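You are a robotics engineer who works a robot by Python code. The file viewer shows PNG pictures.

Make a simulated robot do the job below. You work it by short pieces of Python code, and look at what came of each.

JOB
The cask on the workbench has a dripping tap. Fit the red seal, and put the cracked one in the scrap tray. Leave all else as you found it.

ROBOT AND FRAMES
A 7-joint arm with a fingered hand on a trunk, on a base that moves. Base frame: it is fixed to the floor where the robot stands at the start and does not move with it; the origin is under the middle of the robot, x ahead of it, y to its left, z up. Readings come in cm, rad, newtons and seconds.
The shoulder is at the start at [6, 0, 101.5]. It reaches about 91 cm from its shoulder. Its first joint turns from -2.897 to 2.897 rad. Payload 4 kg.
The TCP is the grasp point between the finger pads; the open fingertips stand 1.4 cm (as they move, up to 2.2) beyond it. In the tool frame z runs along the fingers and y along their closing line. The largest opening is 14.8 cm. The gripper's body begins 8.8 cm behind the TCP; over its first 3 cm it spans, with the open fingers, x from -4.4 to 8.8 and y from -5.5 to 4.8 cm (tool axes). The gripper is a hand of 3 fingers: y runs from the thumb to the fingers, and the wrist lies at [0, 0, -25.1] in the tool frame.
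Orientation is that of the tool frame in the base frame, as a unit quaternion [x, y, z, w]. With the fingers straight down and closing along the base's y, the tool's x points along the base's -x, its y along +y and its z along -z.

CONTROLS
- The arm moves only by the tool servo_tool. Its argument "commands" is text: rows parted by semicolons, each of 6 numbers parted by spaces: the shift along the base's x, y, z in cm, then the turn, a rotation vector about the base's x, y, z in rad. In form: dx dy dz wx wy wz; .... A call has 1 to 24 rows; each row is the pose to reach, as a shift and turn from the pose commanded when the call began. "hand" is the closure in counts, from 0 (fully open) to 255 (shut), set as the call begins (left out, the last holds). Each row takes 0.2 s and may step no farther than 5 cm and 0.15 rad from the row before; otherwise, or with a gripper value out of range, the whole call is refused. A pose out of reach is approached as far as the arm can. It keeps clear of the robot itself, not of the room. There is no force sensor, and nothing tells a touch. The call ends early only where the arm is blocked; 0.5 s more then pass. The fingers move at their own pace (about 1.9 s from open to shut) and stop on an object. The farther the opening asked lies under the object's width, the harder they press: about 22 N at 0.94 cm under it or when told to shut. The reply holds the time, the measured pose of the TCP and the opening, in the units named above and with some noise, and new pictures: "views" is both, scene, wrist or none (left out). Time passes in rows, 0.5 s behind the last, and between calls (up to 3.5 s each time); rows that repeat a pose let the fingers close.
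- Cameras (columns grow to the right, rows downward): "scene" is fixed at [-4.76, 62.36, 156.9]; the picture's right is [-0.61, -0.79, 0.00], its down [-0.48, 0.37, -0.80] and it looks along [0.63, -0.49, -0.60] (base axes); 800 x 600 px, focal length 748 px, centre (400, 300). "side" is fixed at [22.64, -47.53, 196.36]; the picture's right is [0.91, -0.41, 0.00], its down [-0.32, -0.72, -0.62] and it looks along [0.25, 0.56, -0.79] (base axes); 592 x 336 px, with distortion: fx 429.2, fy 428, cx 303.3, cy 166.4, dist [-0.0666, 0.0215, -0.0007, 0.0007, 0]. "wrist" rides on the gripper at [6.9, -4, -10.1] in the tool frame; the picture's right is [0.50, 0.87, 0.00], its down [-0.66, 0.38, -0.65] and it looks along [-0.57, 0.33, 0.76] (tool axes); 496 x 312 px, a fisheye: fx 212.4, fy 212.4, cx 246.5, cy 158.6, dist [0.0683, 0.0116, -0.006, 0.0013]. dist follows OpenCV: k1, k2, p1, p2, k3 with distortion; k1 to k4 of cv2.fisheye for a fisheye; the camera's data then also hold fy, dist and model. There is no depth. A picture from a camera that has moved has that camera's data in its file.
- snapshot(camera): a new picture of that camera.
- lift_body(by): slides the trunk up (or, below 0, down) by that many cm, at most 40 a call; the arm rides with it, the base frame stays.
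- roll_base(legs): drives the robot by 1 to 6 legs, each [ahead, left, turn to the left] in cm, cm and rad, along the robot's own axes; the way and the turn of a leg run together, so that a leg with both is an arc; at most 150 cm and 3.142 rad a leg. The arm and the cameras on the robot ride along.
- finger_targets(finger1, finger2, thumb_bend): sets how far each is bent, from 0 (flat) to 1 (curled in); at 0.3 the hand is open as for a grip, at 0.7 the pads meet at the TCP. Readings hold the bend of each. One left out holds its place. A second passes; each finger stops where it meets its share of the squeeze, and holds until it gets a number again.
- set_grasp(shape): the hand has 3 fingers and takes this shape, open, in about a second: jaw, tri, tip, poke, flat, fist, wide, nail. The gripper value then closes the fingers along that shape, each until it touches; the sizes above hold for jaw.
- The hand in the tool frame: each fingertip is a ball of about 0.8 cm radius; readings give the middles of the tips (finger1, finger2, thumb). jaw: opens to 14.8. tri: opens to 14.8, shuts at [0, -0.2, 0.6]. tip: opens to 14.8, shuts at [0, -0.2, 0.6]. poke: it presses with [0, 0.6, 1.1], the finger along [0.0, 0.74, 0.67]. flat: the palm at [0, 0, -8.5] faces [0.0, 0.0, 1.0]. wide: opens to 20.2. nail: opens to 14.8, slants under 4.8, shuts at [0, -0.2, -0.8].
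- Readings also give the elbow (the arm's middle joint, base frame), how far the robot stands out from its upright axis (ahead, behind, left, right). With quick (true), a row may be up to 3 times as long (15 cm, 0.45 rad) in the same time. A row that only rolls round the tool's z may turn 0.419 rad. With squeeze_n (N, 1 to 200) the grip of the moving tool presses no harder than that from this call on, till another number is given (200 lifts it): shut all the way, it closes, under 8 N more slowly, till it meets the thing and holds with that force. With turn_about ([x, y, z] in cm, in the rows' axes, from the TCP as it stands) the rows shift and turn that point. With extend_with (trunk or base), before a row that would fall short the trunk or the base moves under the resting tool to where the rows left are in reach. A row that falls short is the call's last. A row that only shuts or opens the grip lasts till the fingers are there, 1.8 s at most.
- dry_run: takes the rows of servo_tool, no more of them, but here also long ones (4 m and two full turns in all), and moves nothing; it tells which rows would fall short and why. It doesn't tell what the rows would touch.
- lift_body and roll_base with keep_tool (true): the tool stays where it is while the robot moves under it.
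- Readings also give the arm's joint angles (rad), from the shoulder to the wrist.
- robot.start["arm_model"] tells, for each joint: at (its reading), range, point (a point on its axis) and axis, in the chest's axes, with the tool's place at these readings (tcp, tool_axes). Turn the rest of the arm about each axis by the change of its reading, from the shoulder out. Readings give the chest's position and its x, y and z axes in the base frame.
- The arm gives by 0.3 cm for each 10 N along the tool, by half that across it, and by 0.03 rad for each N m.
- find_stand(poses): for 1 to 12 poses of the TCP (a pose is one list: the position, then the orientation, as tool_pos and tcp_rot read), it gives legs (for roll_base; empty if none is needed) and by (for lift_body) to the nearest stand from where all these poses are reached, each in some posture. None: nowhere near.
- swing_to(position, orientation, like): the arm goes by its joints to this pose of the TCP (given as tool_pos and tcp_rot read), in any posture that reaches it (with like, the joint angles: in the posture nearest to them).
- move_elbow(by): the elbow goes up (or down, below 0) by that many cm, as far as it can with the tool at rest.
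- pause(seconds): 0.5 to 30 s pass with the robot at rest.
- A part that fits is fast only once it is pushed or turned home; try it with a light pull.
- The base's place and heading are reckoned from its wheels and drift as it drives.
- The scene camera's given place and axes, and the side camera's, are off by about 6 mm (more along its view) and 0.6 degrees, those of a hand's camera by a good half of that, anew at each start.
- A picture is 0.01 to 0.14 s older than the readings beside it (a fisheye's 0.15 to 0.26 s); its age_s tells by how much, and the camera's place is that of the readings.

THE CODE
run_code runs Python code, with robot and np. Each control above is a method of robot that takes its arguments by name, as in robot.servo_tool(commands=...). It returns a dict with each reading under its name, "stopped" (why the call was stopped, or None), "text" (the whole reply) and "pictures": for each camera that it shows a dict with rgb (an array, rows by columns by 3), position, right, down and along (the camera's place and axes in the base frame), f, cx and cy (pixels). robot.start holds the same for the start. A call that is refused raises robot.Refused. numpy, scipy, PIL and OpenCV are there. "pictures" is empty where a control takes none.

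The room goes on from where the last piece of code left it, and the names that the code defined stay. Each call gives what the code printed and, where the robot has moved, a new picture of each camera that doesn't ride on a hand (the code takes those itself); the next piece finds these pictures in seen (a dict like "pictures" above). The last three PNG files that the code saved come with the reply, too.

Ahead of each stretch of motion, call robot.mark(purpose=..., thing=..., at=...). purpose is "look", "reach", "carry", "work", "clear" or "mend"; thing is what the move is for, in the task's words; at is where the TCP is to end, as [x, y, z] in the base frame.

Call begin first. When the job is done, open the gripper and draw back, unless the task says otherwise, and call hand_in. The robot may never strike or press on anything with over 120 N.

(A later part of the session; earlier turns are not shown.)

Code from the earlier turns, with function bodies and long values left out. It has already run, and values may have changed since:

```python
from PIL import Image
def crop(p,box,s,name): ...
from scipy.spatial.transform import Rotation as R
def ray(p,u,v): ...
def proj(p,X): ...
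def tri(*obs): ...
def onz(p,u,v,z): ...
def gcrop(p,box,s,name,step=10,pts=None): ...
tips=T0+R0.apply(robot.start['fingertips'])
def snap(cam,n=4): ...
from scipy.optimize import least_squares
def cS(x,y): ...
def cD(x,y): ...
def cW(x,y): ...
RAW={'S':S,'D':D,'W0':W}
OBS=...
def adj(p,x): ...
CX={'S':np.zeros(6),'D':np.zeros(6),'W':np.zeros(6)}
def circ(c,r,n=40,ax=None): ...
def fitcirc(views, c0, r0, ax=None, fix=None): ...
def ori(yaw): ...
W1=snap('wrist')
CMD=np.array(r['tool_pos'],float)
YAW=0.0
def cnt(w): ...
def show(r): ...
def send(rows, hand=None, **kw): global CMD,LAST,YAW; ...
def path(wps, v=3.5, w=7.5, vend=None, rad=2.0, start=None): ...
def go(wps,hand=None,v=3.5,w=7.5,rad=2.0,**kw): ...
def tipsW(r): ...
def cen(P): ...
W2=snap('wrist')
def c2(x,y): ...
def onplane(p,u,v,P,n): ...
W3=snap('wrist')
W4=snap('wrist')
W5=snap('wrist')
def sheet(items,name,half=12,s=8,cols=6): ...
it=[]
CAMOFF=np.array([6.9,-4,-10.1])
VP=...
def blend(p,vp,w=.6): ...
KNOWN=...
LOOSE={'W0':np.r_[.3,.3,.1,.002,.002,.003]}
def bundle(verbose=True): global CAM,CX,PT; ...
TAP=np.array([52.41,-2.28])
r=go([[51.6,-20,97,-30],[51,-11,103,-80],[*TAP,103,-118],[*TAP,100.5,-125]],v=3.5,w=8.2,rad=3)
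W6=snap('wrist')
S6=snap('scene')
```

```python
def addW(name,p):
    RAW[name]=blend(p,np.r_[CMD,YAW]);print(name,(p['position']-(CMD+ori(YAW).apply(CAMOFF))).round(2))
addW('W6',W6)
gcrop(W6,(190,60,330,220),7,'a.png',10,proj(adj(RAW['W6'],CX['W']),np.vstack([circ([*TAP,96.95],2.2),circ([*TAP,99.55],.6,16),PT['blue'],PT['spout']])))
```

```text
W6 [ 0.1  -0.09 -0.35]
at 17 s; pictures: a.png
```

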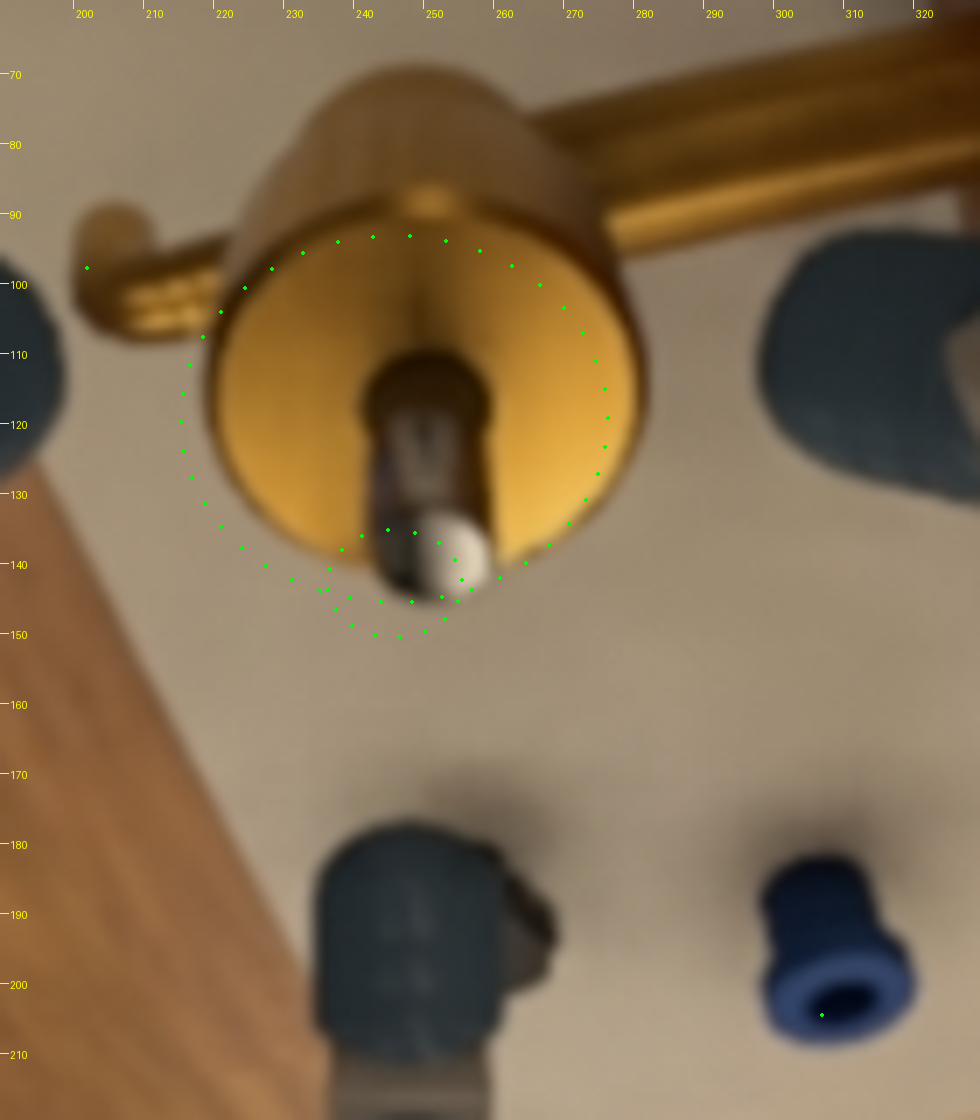

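```python
OBS['blue']['W6']=(309.7,202.6);OBS['spout']['W6']=(205.8,94);OBS['spindle']['W6']=(251,139.3);OBS['caphole']['W6']=(250.4,116.8)
bundle()
```

```text
S [-0.2224 -0.3667 -1.3445  0.0014 -0.0051  0.0044]
D [-0.1858 -0.0177  0.3128 -0.0044 -0.0029 -0.0008]
W [-0.1022 -0.1363  0.4553 -0.0078  0.0008  0.0061]
W0 [-0.006  0.03   0.041  0.    -0.     0.   ]
W1 [ 0.024  0.036 -0.029 -0.    -0.    -0.   ]
W2 [-0.021 -0.015  0.024  0.     0.     0.002]
W3 [ 0.009 -0.014  0.014  0.001 -0.    -0.001]
W4 [-0.07   0.012 -0.154 -0.     0.001 -0.001]
W5 [ 0.028 -0.023  0.022 -0.    -0.    -0.   ]
W6 [-0.013 -0.016  0.019 -0.     0.    -0.   ]
rA [ 62.97  -4.25 113.48] {'S': (-0.2, -0.2), 'D': (-0.2, 0.4), 'W0': (-0.1, 0.0), 'W1': (0.1, -0.0)}
rB [ 61.1    5.25 112.75] {'S': (0.1, 0.1), 'D': (0.1, -0.3)}
rC [ 71.78  -3.03 115.03] {'S': (0.0, 0.1), 'D': (-0.0, -0.1), 'W0': (-0.2, -0.0), 'W1': (0.1, 0.1)}
rD [ 69.77   7.68 114.2 ] {'S': (-0.3, -0.3), 'D': (-0.3, 0.9)}
rE [ 89.96   0.42 115.06] {'S': (-0.1, -0.1), 'D': (-0.1, 0.1)}
rF [ 87.78  11.09 114.23] {'S': (-0.0, -0.0), 'D': (-0.0, 0.0)}
rG [ 98.51   2.66 113.65] {'S': (0.1, 0.1), 'D': (0.1, -0.2)}
bung [ 79.97   3.   117.47] {'S': (0.2, 0.2), 'D': (0.2, -0.7)}
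cardTR [ 81.39  21.05 111.42] {'S': (-0.1, -0.1), 'D': (-0.1, 0.3)}
cardK [67.77 28.95 91.12] {'S': (-0.0, -0.0), 'D': (0.3, -0.0), 'W0': (0.2, -0.2), 'W1': (-0.1, -0.0), 'W2': (0.0, 0.0), 'W4': (0.1, 0.1)}
footL [65.19 14.86 85.2 ] {'S': (0.1, 0.3), 'W0': (-0.2, 0.6)}
footR [ 70.72 -13.6   85.03] {'D': (-0.0, 0.2), 'W0': (0.1, 0.1)}
knob [ 52.6   -2.3  100.88] {'S': (0.2, 0.2), 'D': (0.1, -0.5), 'W0': (-0.1, -0.0)}
spout [48.06 -3.15 89.76] {'S': (0.3, 0.4), 'D': (-0.3, 0.2), 'W0': (0.2, 0.5), 'W1': (0.1, 0.2), 'W2': (-0.1, -0.2), 'W3': (-0.2, 0.1), 'W4': (-0.1, 0.2), 'W5': (-0.1, 0.0), 'W6': (-0.3, 0.1)}
block [55.74 42.06 87.96] {'S': (-0.1, -0.0), 'D': (0.0, 0.1), 'W0': (0.1, -0.3), 'W3': (0.2, 0.3), 'W4': (-0.3, -0.1)}
blue [ 61.26 -24.22  88.77] {'S': (0.1, 0.1), 'D': (0.2, -0.1), 'W1': (0.2, 0.0), 'W2': (-0.0, 0.0), 'W3': (-0.0, -0.2), 'W4': (0.3, 0.0), 'W5': (-0.2, 0.1), 'W6': (0.0, 0.1)}
cap4 [ 78.61  22.91 107.8 ] {'S': (-0.0, -0.1), 'D': (0.0, -0.0), 'W0': (0.3, -0.2), 'W1': (-0.1, -0.1)}
corner [ 50.44 -40.05  84.96] {'S': (-0.3, -0.1), 'W0': (-0.0, -0.3)}
red [ 89.84 -28.39  88.38] {'D': (0.0, -0.0), 'W3': (-0.1, -0.1), 'W4': (-0.0, -0.2), 'W2': (0.1, 0.3)}
cornerL [31.4  57.49 84.9 ] {'W1': (-0.4, -0.0), 'W2': (0.7, -0.1), 'W4': (-0.3, 0.1), 'D': (-0.1, -0.1)}
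spindle [52.62 -2.22 99.55] {'S': (-0.2, -0.6), 'W4': (-0.0, -0.3), 'W6': (-0.0, -0.1)}
caphole [52.65 -2.21 96.9 ] {'S': (-0.4, -0.0), 'W4': (0.3, -0.3), 'W6': (0.2, 0.2)}
at 17 s; pictures: none, as the robot has not moved
```

```python
TAP=np.array([52.62,-2.23])
r=go([[*TAP,96.3]],v=2.2)
r=send([np.r_[CMD,YAW]],hand=255);show(r)
print(cen(r['fingertips']),cen(tipsW(r)))
W7=snap('wrist');S7=snap('scene')
gcrop(W7,(150,60,350,220),6,'a.png',10)
gcrop(S7,(460,210,580,340),8,'b.png',10)
```

```text
{'stopped': None, 'time_s': 17.7, 'tool_pos': [52.79, -2.25, 96.32], 'tcp_rot': [0.885, 0.465, 0.0, -0.001], 'gripper_width': 6.51, 'fingertips': [[3.64, 2.0, 0.6], [-3.61, 2.02, 0.57], [0.01, -4.08, 0.6]], 'joint angles': [-0.41, 0.147, -0.628, 1.977, 0.099, 1.049, 0.342]}
{'stopped': None, 'time_s': 19.8, 'tool_pos': [52.61, -2.16, 96.15], 'tcp_rot': [0.885, 0.465, 0.001, 0.0], 'gripper_width': 3.92, 'fingertips': [[2.28, 1.29, 0.63], [-2.37, 1.38, 0.62], [0.1, -2.66, 0.49]], 'joint angles': [-0.408, 0.145, -0.628, 1.981, 0.099, 1.045, 0.344]}
(array([-0.07,  0.01]), 2.68) (array([52.58, -2.22]), 2.68)
at 20 s; pictures: scene, side, a.png, b.png
```

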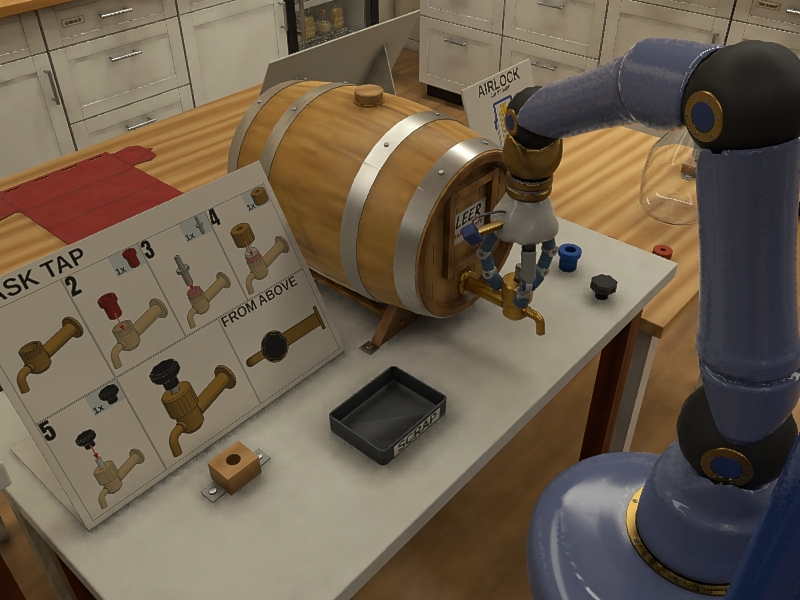

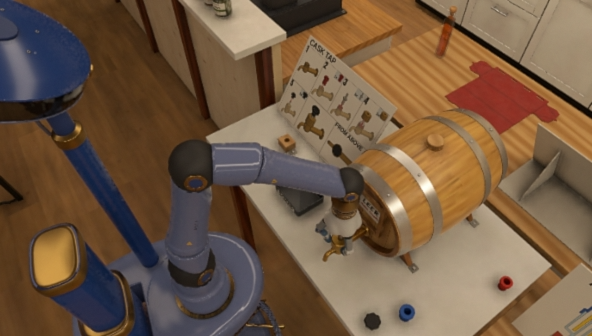

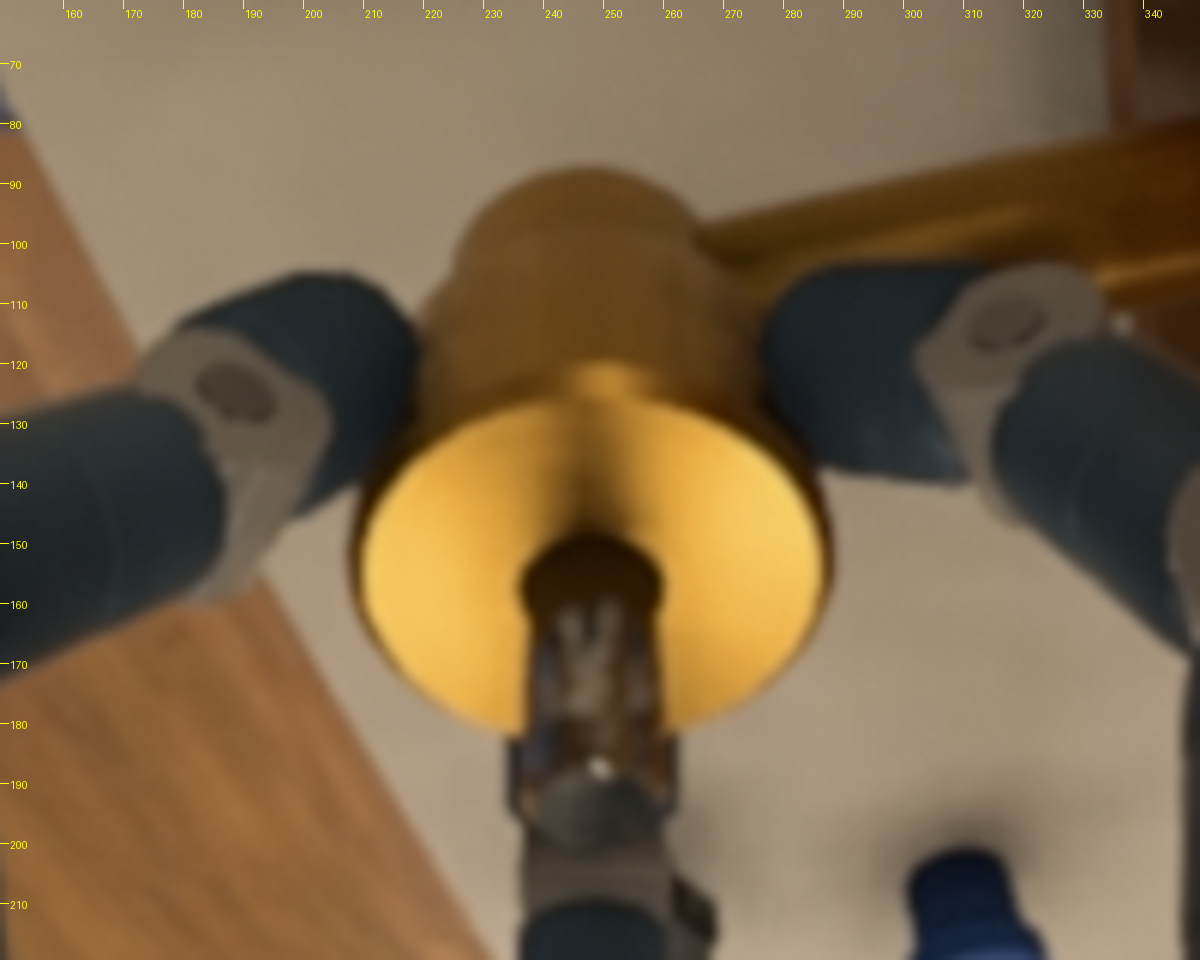

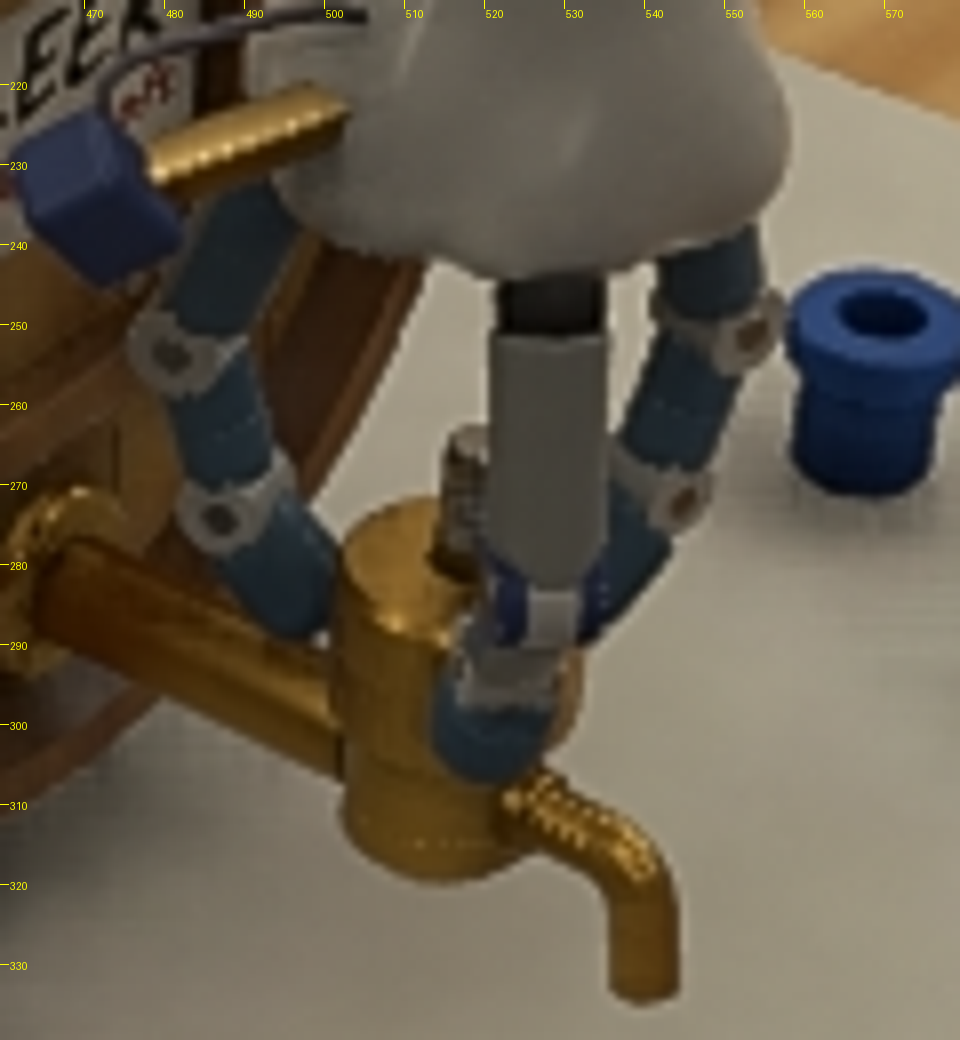

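```python
robot.mark(purpose='work',thing='brass cap',at=[*TAP,96.3])
def roll(ys,hand=None,**kw):
    r=send([[*CMD,y] for y in ys],hand,**kw);show(r);print('yaw',yawof(r),cen(r['fingertips']));return r
def yawof(r):
    v=(R.from_quat(r['tcp_rot'])*R.from_quat([0,1,0,0]).inv()).as_euler('zyx',degrees=True);return v.round(1)
r=roll([-121,-113,-101,-85,-67,-49,-31,-13,5,23,39,52,60])
W8=snap('wrist');S8=snap('scene')
gcrop(W8,(150,60,350,220),6,'a.png',10)
gcrop(S8,(460,210,580,340),8,'b.png',10)
```

```text
{'stopped': None, 'time_s': 22.8, 'tool_pos': [52.55, -2.34, 96.24], 'tcp_rot': [-0.499, 0.867, -0.003, 0.0], 'gripper_width': 3.93, 'fingertips': [[2.28, 1.29, 0.63], [-2.37, 1.38, 0.62], [0.1, -2.66, 0.49]], 'joint angles': [-0.098, 0.122, -0.284, 1.981, 0.035, 1.044, -2.819]}
yaw [59.8 -0.2 -0.3] (array([-0.07,  0.01]), 2.68)
at 23 s; pictures: scene, side, a.png, b.png
```

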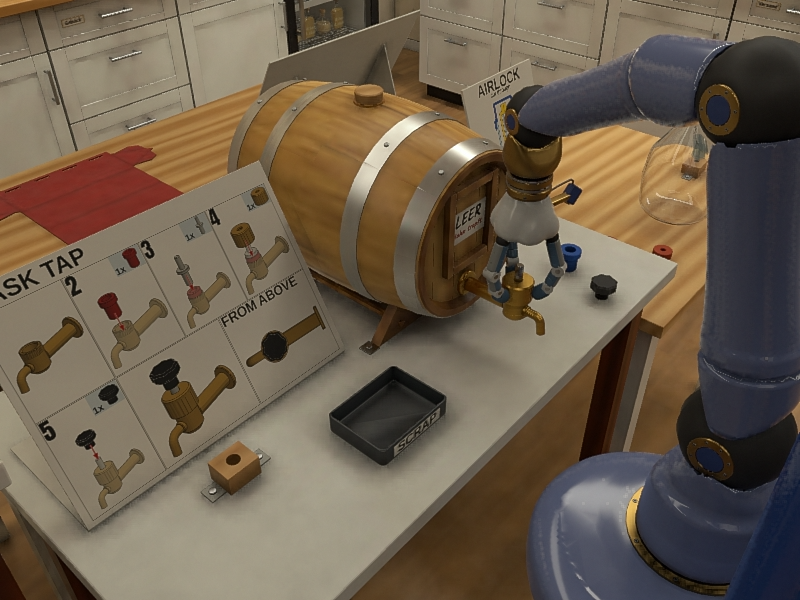

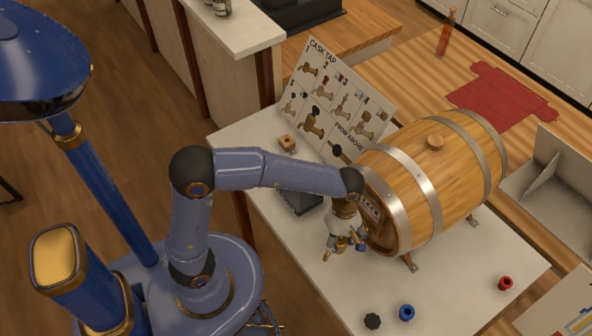

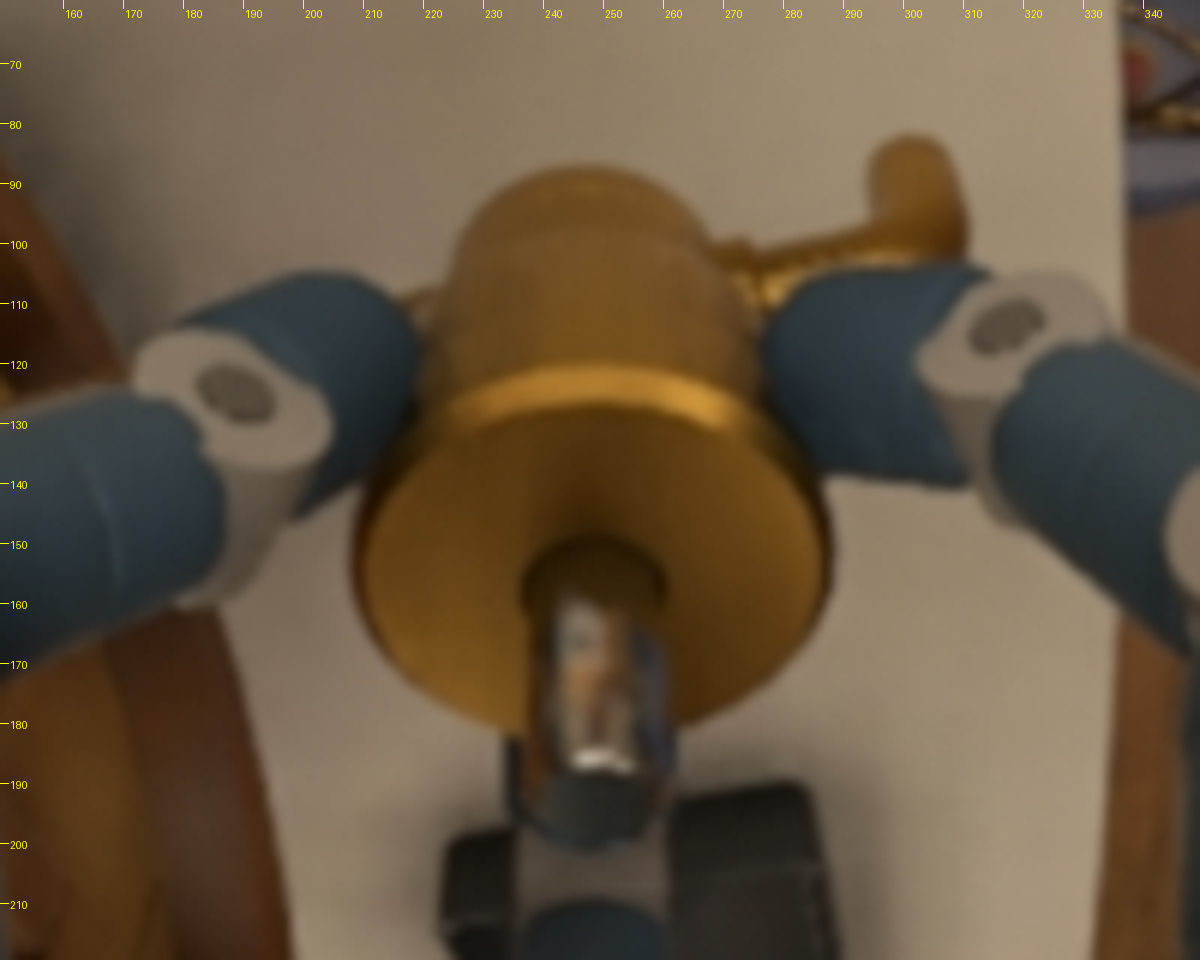

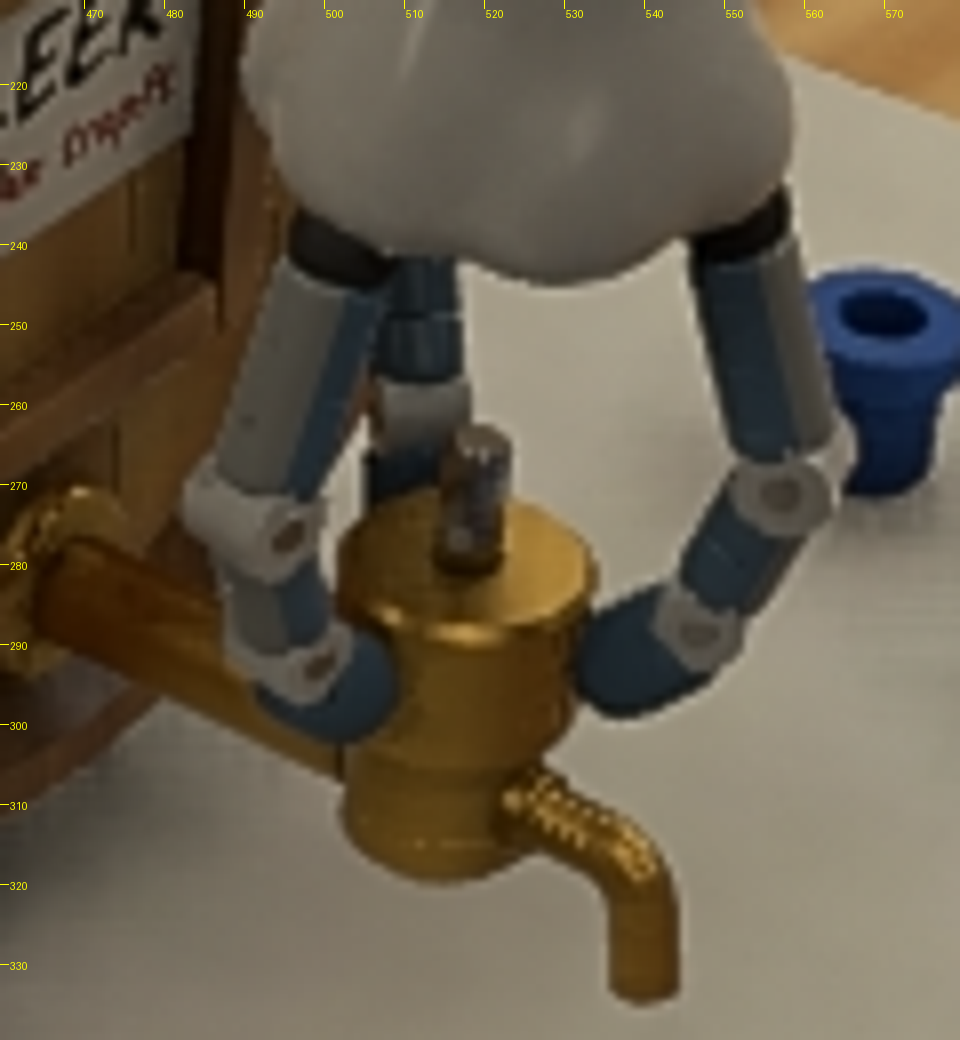

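```python
r=roll([60,50,30,7,-16,-39,-62,-85,-106,-120,-125],hand=cnt(5.8))
S9=snap('scene');W9=snap('wrist')
r=send([np.r_[CMD,YAW]],hand=255);show(r)
r=roll([-119,-107,-89,-69,-49,-29,-9,11,31,48,60])
W10=snap('wrist');S10=snap('scene')
def side_by_side(ps,box,s,name,step=10):
    ims=[gcrop(p,box,s,None,step) for p in ps]
    im=Image.new('RGB',(sum(i.width for i in ims),ims[0].height))
    x=0
    for i in ims: im.paste(i,(x,0));x+=i.width
    im.save(name)
side_by_side([S7,S9,S8,S10],(495,255,540,325),8,'a.png')
side_by_side([W7,W9,W10],(200,75,295,210),5,'b.png')
```

```text
{'stopped': None, 'time_s': 26.2, 'tool_pos': [52.74, -2.36, 96.29], 'tcp_rot': [0.887, 0.462, -0.002, 0.0], 'gripper_width': 5.76, 'fingertips': [[3.18, 1.94, 0.52], [-3.21, 1.77, 0.59], [-0.01, -3.73, 0.57]], 'joint angles': [-0.377, 0.147, -0.595, 1.972, 0.093, 1.052, 0.353]}
yaw [-125.     0.2   -0.1] (array([ 0.03, -0.02]), 3.71)
{'stopped': None, 'time_s': 27.5, 'tool_pos': [52.69, -2.3, 96.31], 'tcp_rot': [0.886, 0.464, -0.002, 0.0], 'gripper_width': 4.01, 'fingertips': [[2.33, 1.29, 0.59], [-2.27, 1.32, 0.52], [0.03, -2.77, 0.55]], 'joint angles': [-0.377, 0.147, -0.593, 1.974, 0.093, 1.052, 0.347]}
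{'stopped': None, 'time_s': 30.1, 'tool_pos': [52.58, -2.29, 96.31], 'tcp_rot': [-0.503, 0.865, 0.0, -0.001], 'gripper_width': 4.01, 'fingertips': [[2.34, 1.41, 0.63], [-2.27, 1.32, 0.52], [-0.01, -2.73, 0.5]], 'joint angles': [-0.075, 0.122, -0.262, 1.977, 0.037, 1.047, -2.826]}
yaw [60.4  0.1 -0.1] (array([ 0.06, -0.03]), 2.7)
at 30 s; pictures: scene, side, a.png, b.png
```

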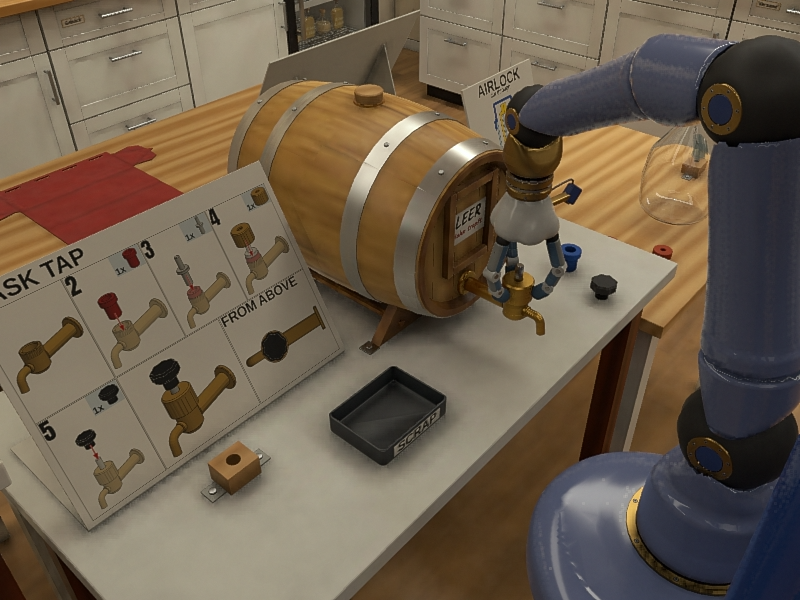

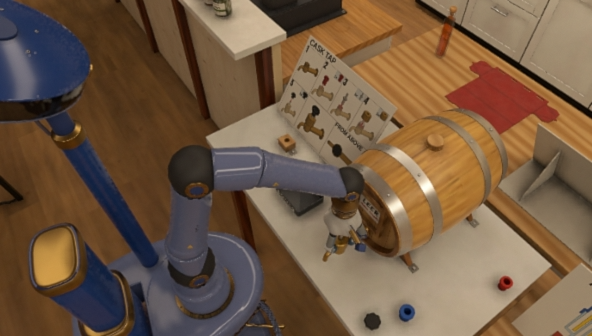

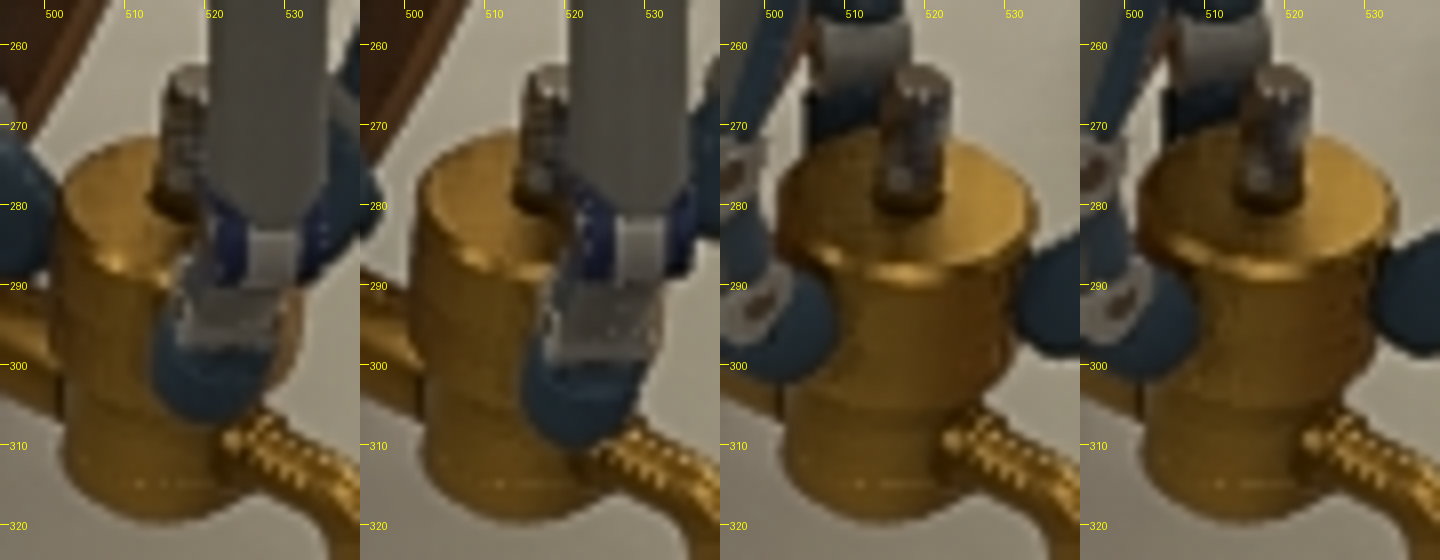

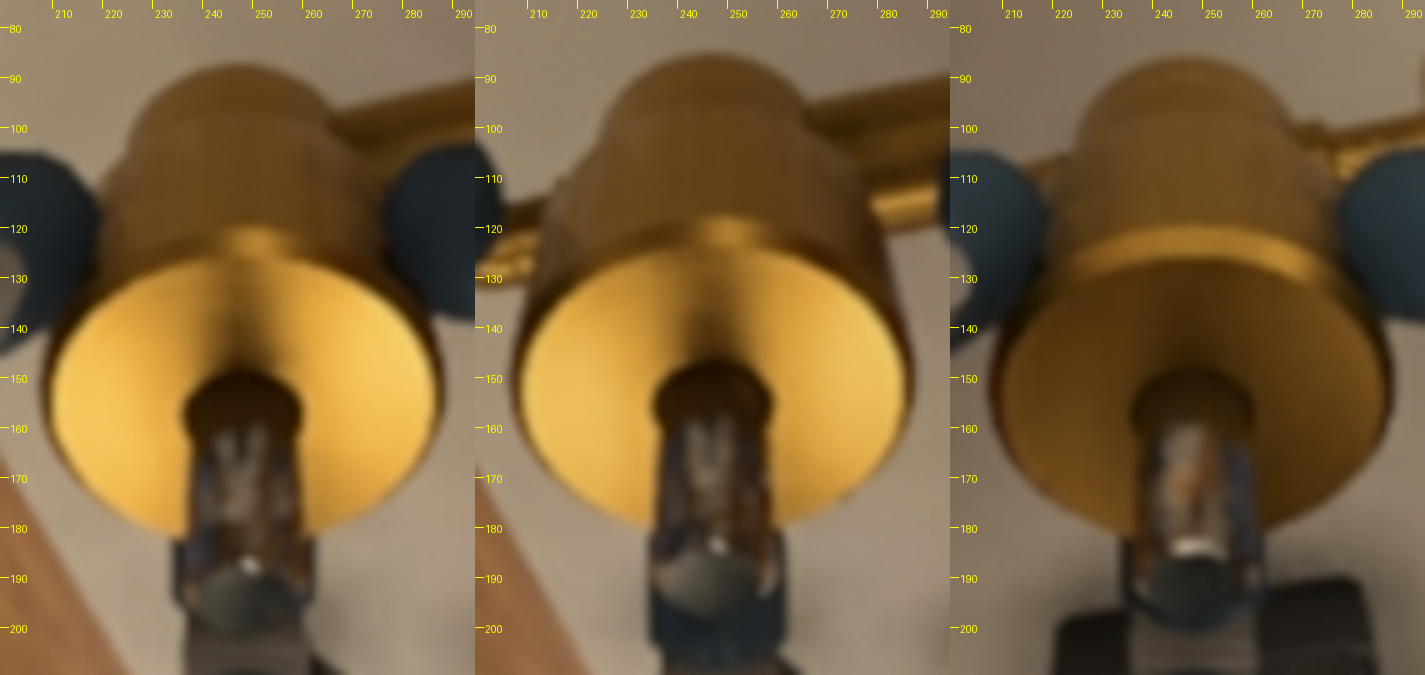

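```python
r=send([[*TAP,96.55,60],[*TAP,96.8,60]]);show(r)
W11=snap('wrist');S11=snap('scene')
side_by_side([S10,S11],(495,255,540,325),8,'a.png')
side_by_side([W10,W11],(200,75,295,210),5,'b.png')
```

```text
{'stopped': None, 'time_s': 30.8, 'tool_pos': [52.57, -2.27, 96.38], 'tcp_rot': [-0.503, 0.865, 0.001, -0.002], 'gripper_width': 3.99, 'fingertips': [[2.34, 1.41, 0.63], [-2.27, 1.32, 0.52], [-0.01, -2.84, 0.49]], 'joint angles': [-0.075, 0.12, -0.262, 1.976, 0.035, 1.052, -2.826]}
at 31 s; pictures: scene, side, a.png, b.png
```

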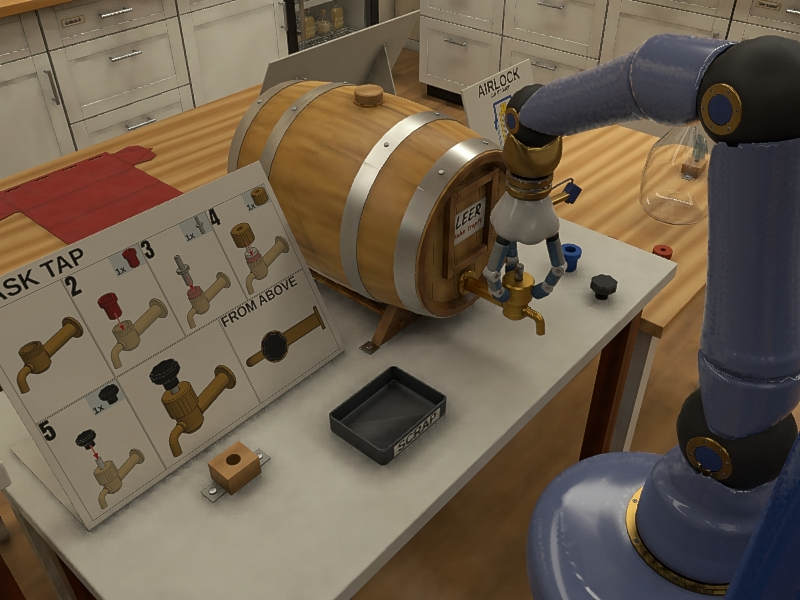

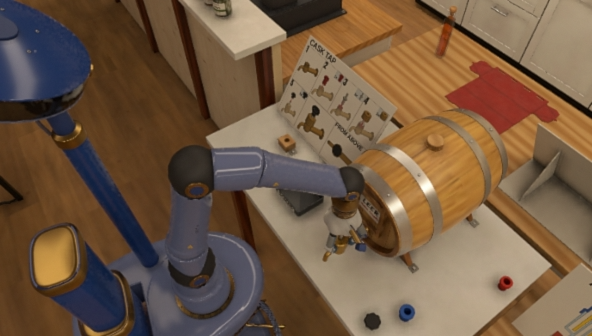

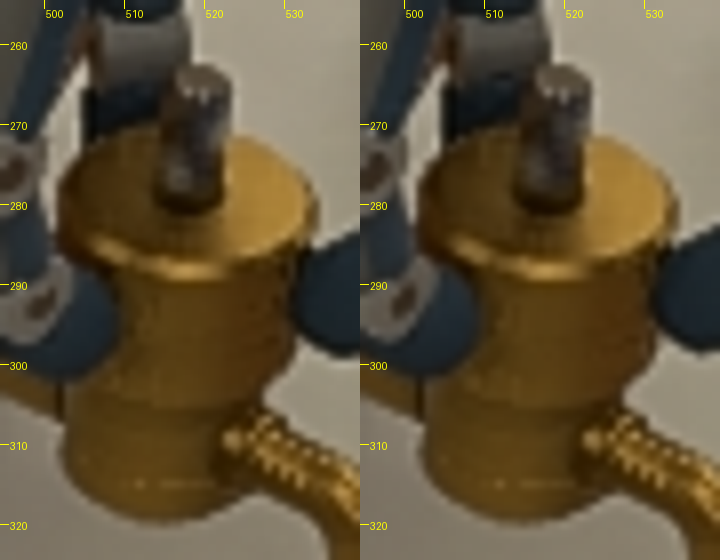

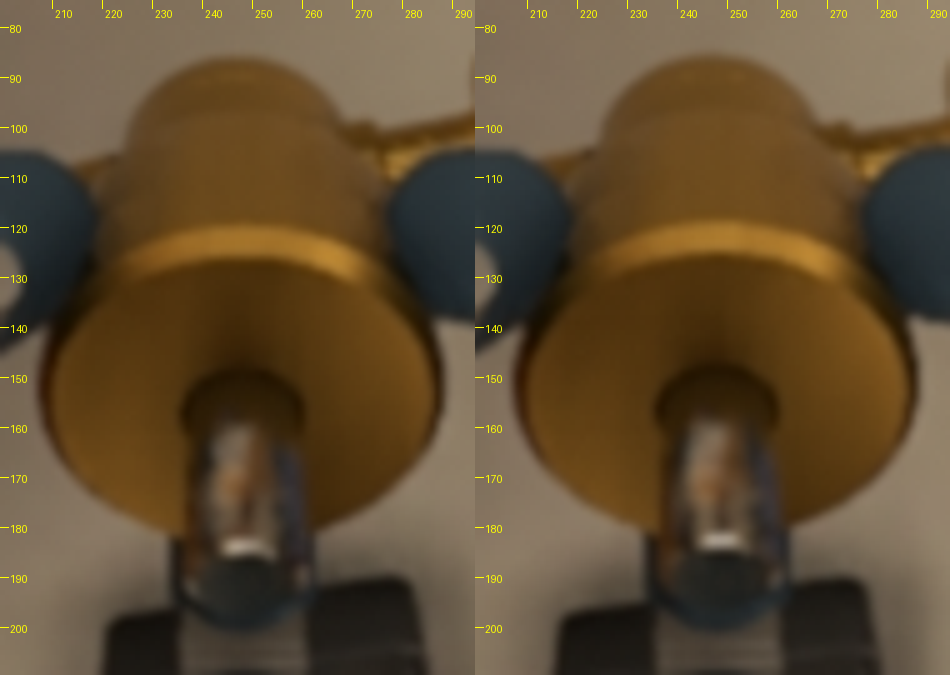

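```python
r=send([[*TAP,96.5,60]],hand=cnt(5.8))
r=roll([50,30,7,-16,-39,-62,-85,-106,-120,-125])
S12=snap('scene');W12=snap('wrist')
r=send([np.r_[CMD,YAW]],hand=255);show(r)
r=send([[*TAP,96.75,-121]]+[[*TAP,96.75,y] for y in [-107,-89,-69,-49,-29,-9,11,31,48,60]]);show(r)
W13=snap('wrist');S13=snap('scene')
side_by_side([S9,S12,S10,S13],(495,255,540,325),8,'a.png')
side_by_side([W9,W12,W13],(200,75,295,210),5,'b.png')
```

```text
{'stopped': None, 'time_s': 34.9, 'tool_pos': [52.72, -2.35, 96.57], 'tcp_rot': [0.887, 0.461, -0.002, 0.0], 'gripper_width': 5.93, 'fingertips': [[3.2, 1.85, 0.57], [-3.27, 1.9, 0.6], [0.04, -3.61, 0.64]], 'joint angles': [-0.353, 0.14, -0.565, 1.972, 0.082, 1.056, 0.365]}
yaw [-125.1    0.2   -0.1] (array([-0.05,  0.09]), 3.7)
{'stopped': None, 'time_s': 36.2, 'tool_pos': [52.73, -2.32, 96.52], 'tcp_rot': [0.887, 0.461, -0.002, 0.0], 'gripper_width': 4.22, 'fingertips': [[2.45, 1.34, 0.5], [-2.27, 1.37, 0.45], [-0.01, -2.92, 0.53]], 'joint angles': [-0.353, 0.14, -0.565, 1.972, 0.084, 1.056, 0.365]}
{'stopped': None, 'time_s': 38.9, 'tool_pos': [52.6, -2.31, 96.45], 'tcp_rot': [-0.502, 0.865, -0.001, -0.001], 'gripper_width': 4.19, 'fingertips': [[2.35, 1.38, 0.43], [-2.27, 1.37, 0.45], [-0.01, -2.7, 0.5]], 'joint angles': [-0.066, 0.117, -0.251, 1.977, 0.03, 1.051, -2.819]}
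at 39 s; pictures: scene, side, a.png, b.png
```

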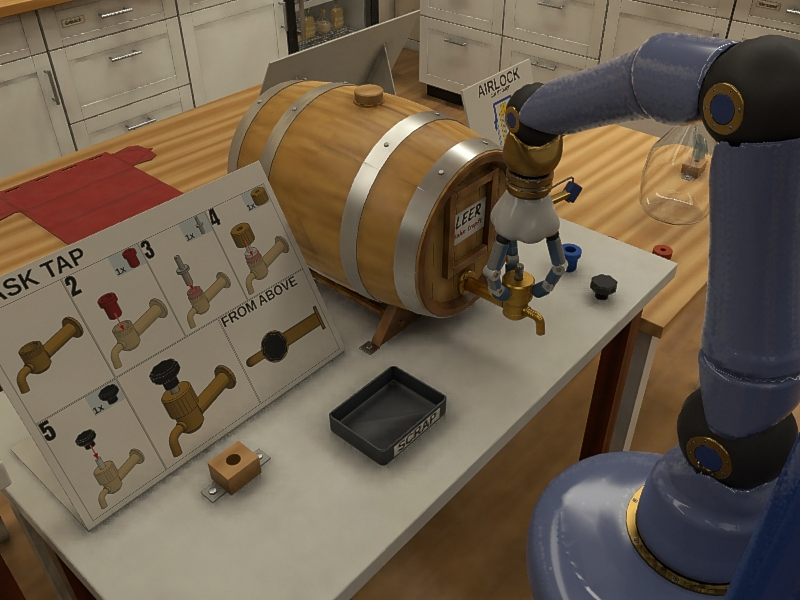

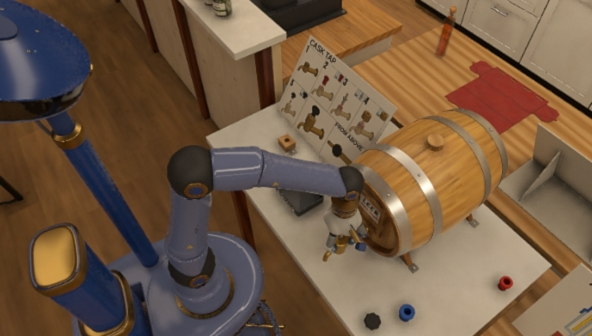

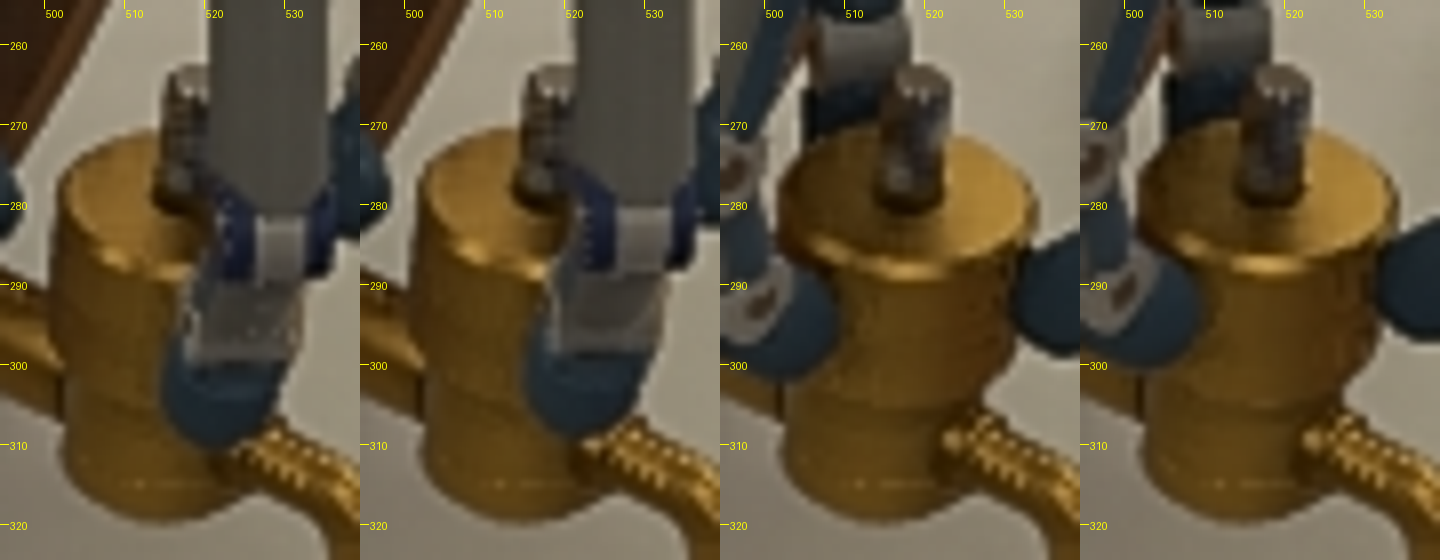

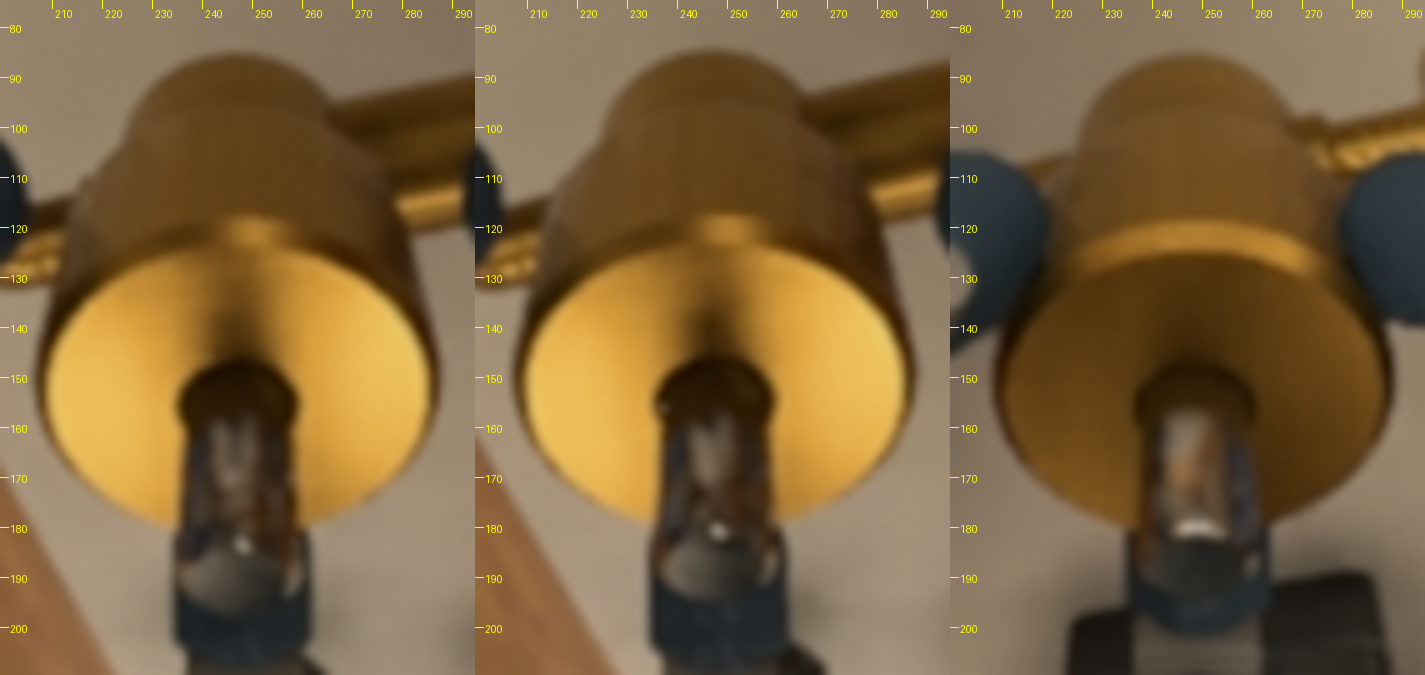

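```python
r=send([[*TAP,97.1,60]]);show(r)
W14=snap('wrist');S14=snap('scene')
side_by_side([S13,S14],(495,255,540,325),8,'a.png')
side_by_side([W13,W14],(200,75,295,210),5,'b.png')
```

```text
{'stopped': None, 'time_s': 39.4, 'tool_pos': [52.49, -2.32, 96.66], 'tcp_rot': [-0.501, 0.865, -0.001, -0.002], 'gripper_width': 4.15, 'fingertips': [[2.35, 1.38, 0.43], [-2.27, 1.37, 0.45], [-0.01, -2.7, 0.5]], 'joint angles': [-0.066, 0.117, -0.251, 1.974, 0.03, 1.056, -2.817]}
at 39 s; pictures: scene, side, a.png, b.png
```

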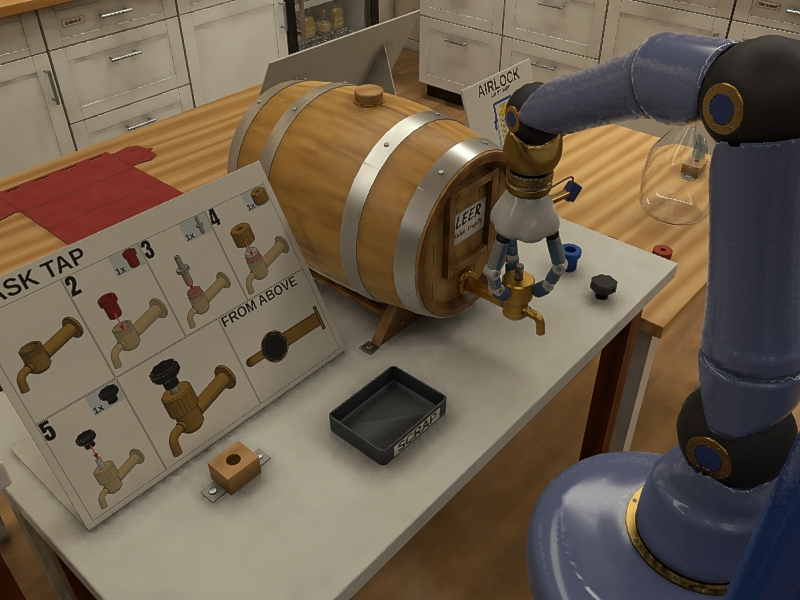

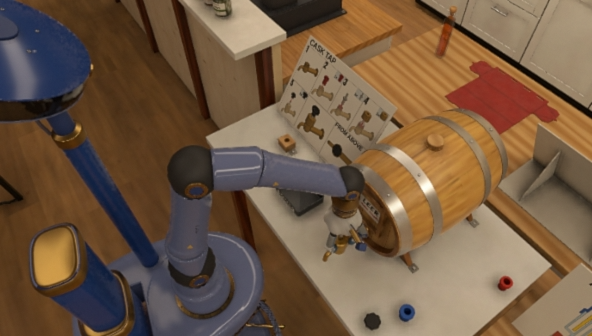

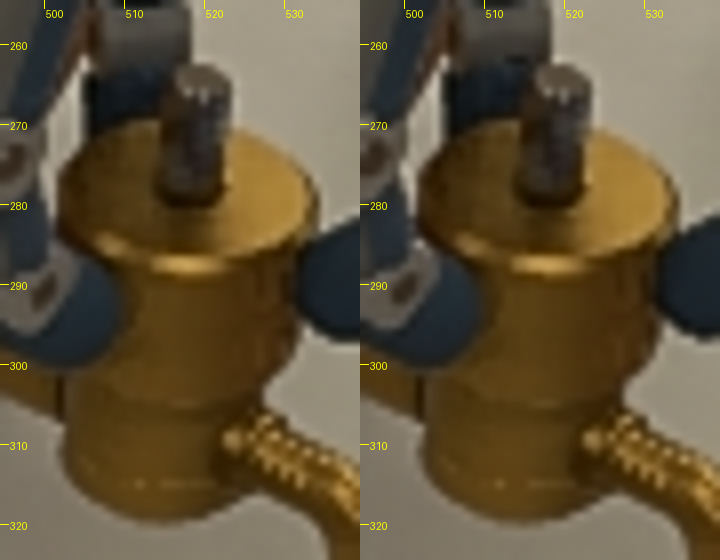

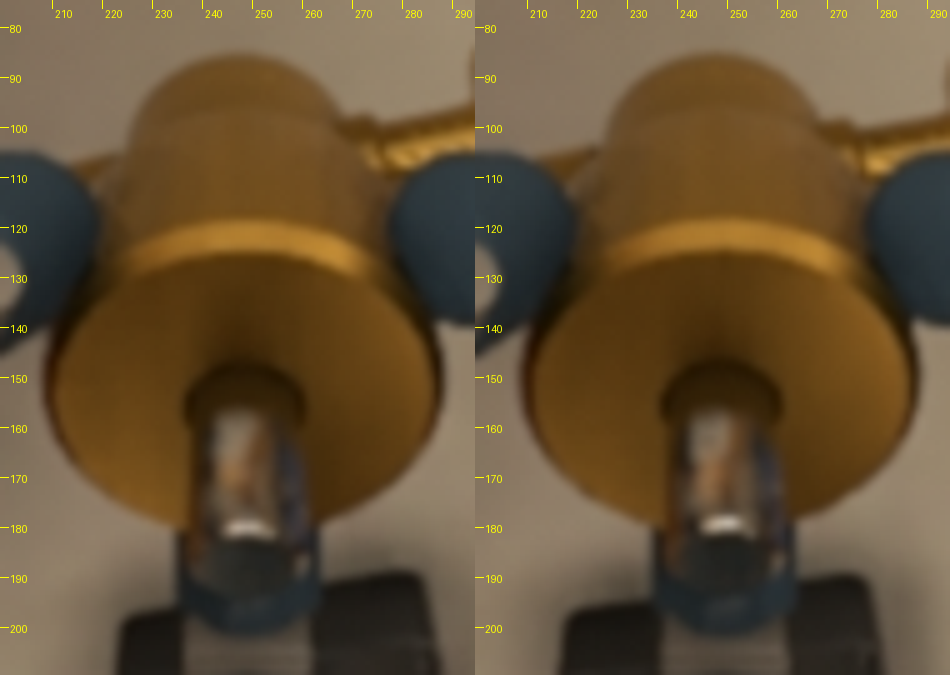

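```python
def unscrew(zg,zp):
    r=send([[*TAP,zg,60]],hand=cnt(5.8))
    r=roll([50,30,7,-16,-39,-62,-85,-106,-120,-125])
    r=send([np.r_[CMD,YAW]],hand=255);show(r)
    r=send([[*TAP,zp,-121]]+[[*TAP,zp,y] for y in [-107,-89,-69,-49,-29,-9,11,31,48,60]]);show(r)
    return r
r=unscrew(96.6,97.1)
W15=snap('wrist');S15=snap('scene')
side_by_side([S14,S15],(495,255,540,325),8,'a.png')
side_by_side([W14,W15],(200,75,295,210),5,'b.png')
```

```text
{'stopped': None, 'time_s': 42.8, 'tool_pos': [52.63, -2.47, 96.46], 'tcp_rot': [0.887, 0.461, 0.001, 0.0], 'gripper_width': 5.77, 'fingertips': [[3.23, 1.95, 0.59], [-3.11, 1.8, 0.61], [0.0, -3.59, 0.61]], 'joint angles': [-0.33, 0.134, -0.543, 1.972, 0.082, 1.054, 0.361]}
yaw [-125.1   -0.1    0.1] (array([0.1 , 0.06]), 3.65)
{'stopped': None, 'time_s': 43.9, 'tool_pos': [52.62, -2.47, 96.41], 'tcp_rot': [0.886, 0.463, 0.0, -0.001], 'gripper_width': 4.06, 'fingertips': [[2.41, 1.37, 0.62], [-2.27, 1.38, 0.6], [0.02, -2.83, 0.66]], 'joint angles': [-0.328, 0.134, -0.543, 1.974, 0.082, 1.054, 0.358]}
{'stopped': None, 'time_s': 46.6, 'tool_pos': [52.7, -2.24, 96.62], 'tcp_rot': [-0.502, 0.865, 0.001, -0.002], 'gripper_width': 4.05, 'fingertips': [[2.41, 1.37, 0.62], [-2.27, 1.38, 0.6], [-0.01, -2.68, 0.53]], 'joint angles': [-0.058, 0.119, -0.243, 1.969, 0.033, 1.063, -2.822]}
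at 47 s; pictures: scene, side, a.png, b.png
```

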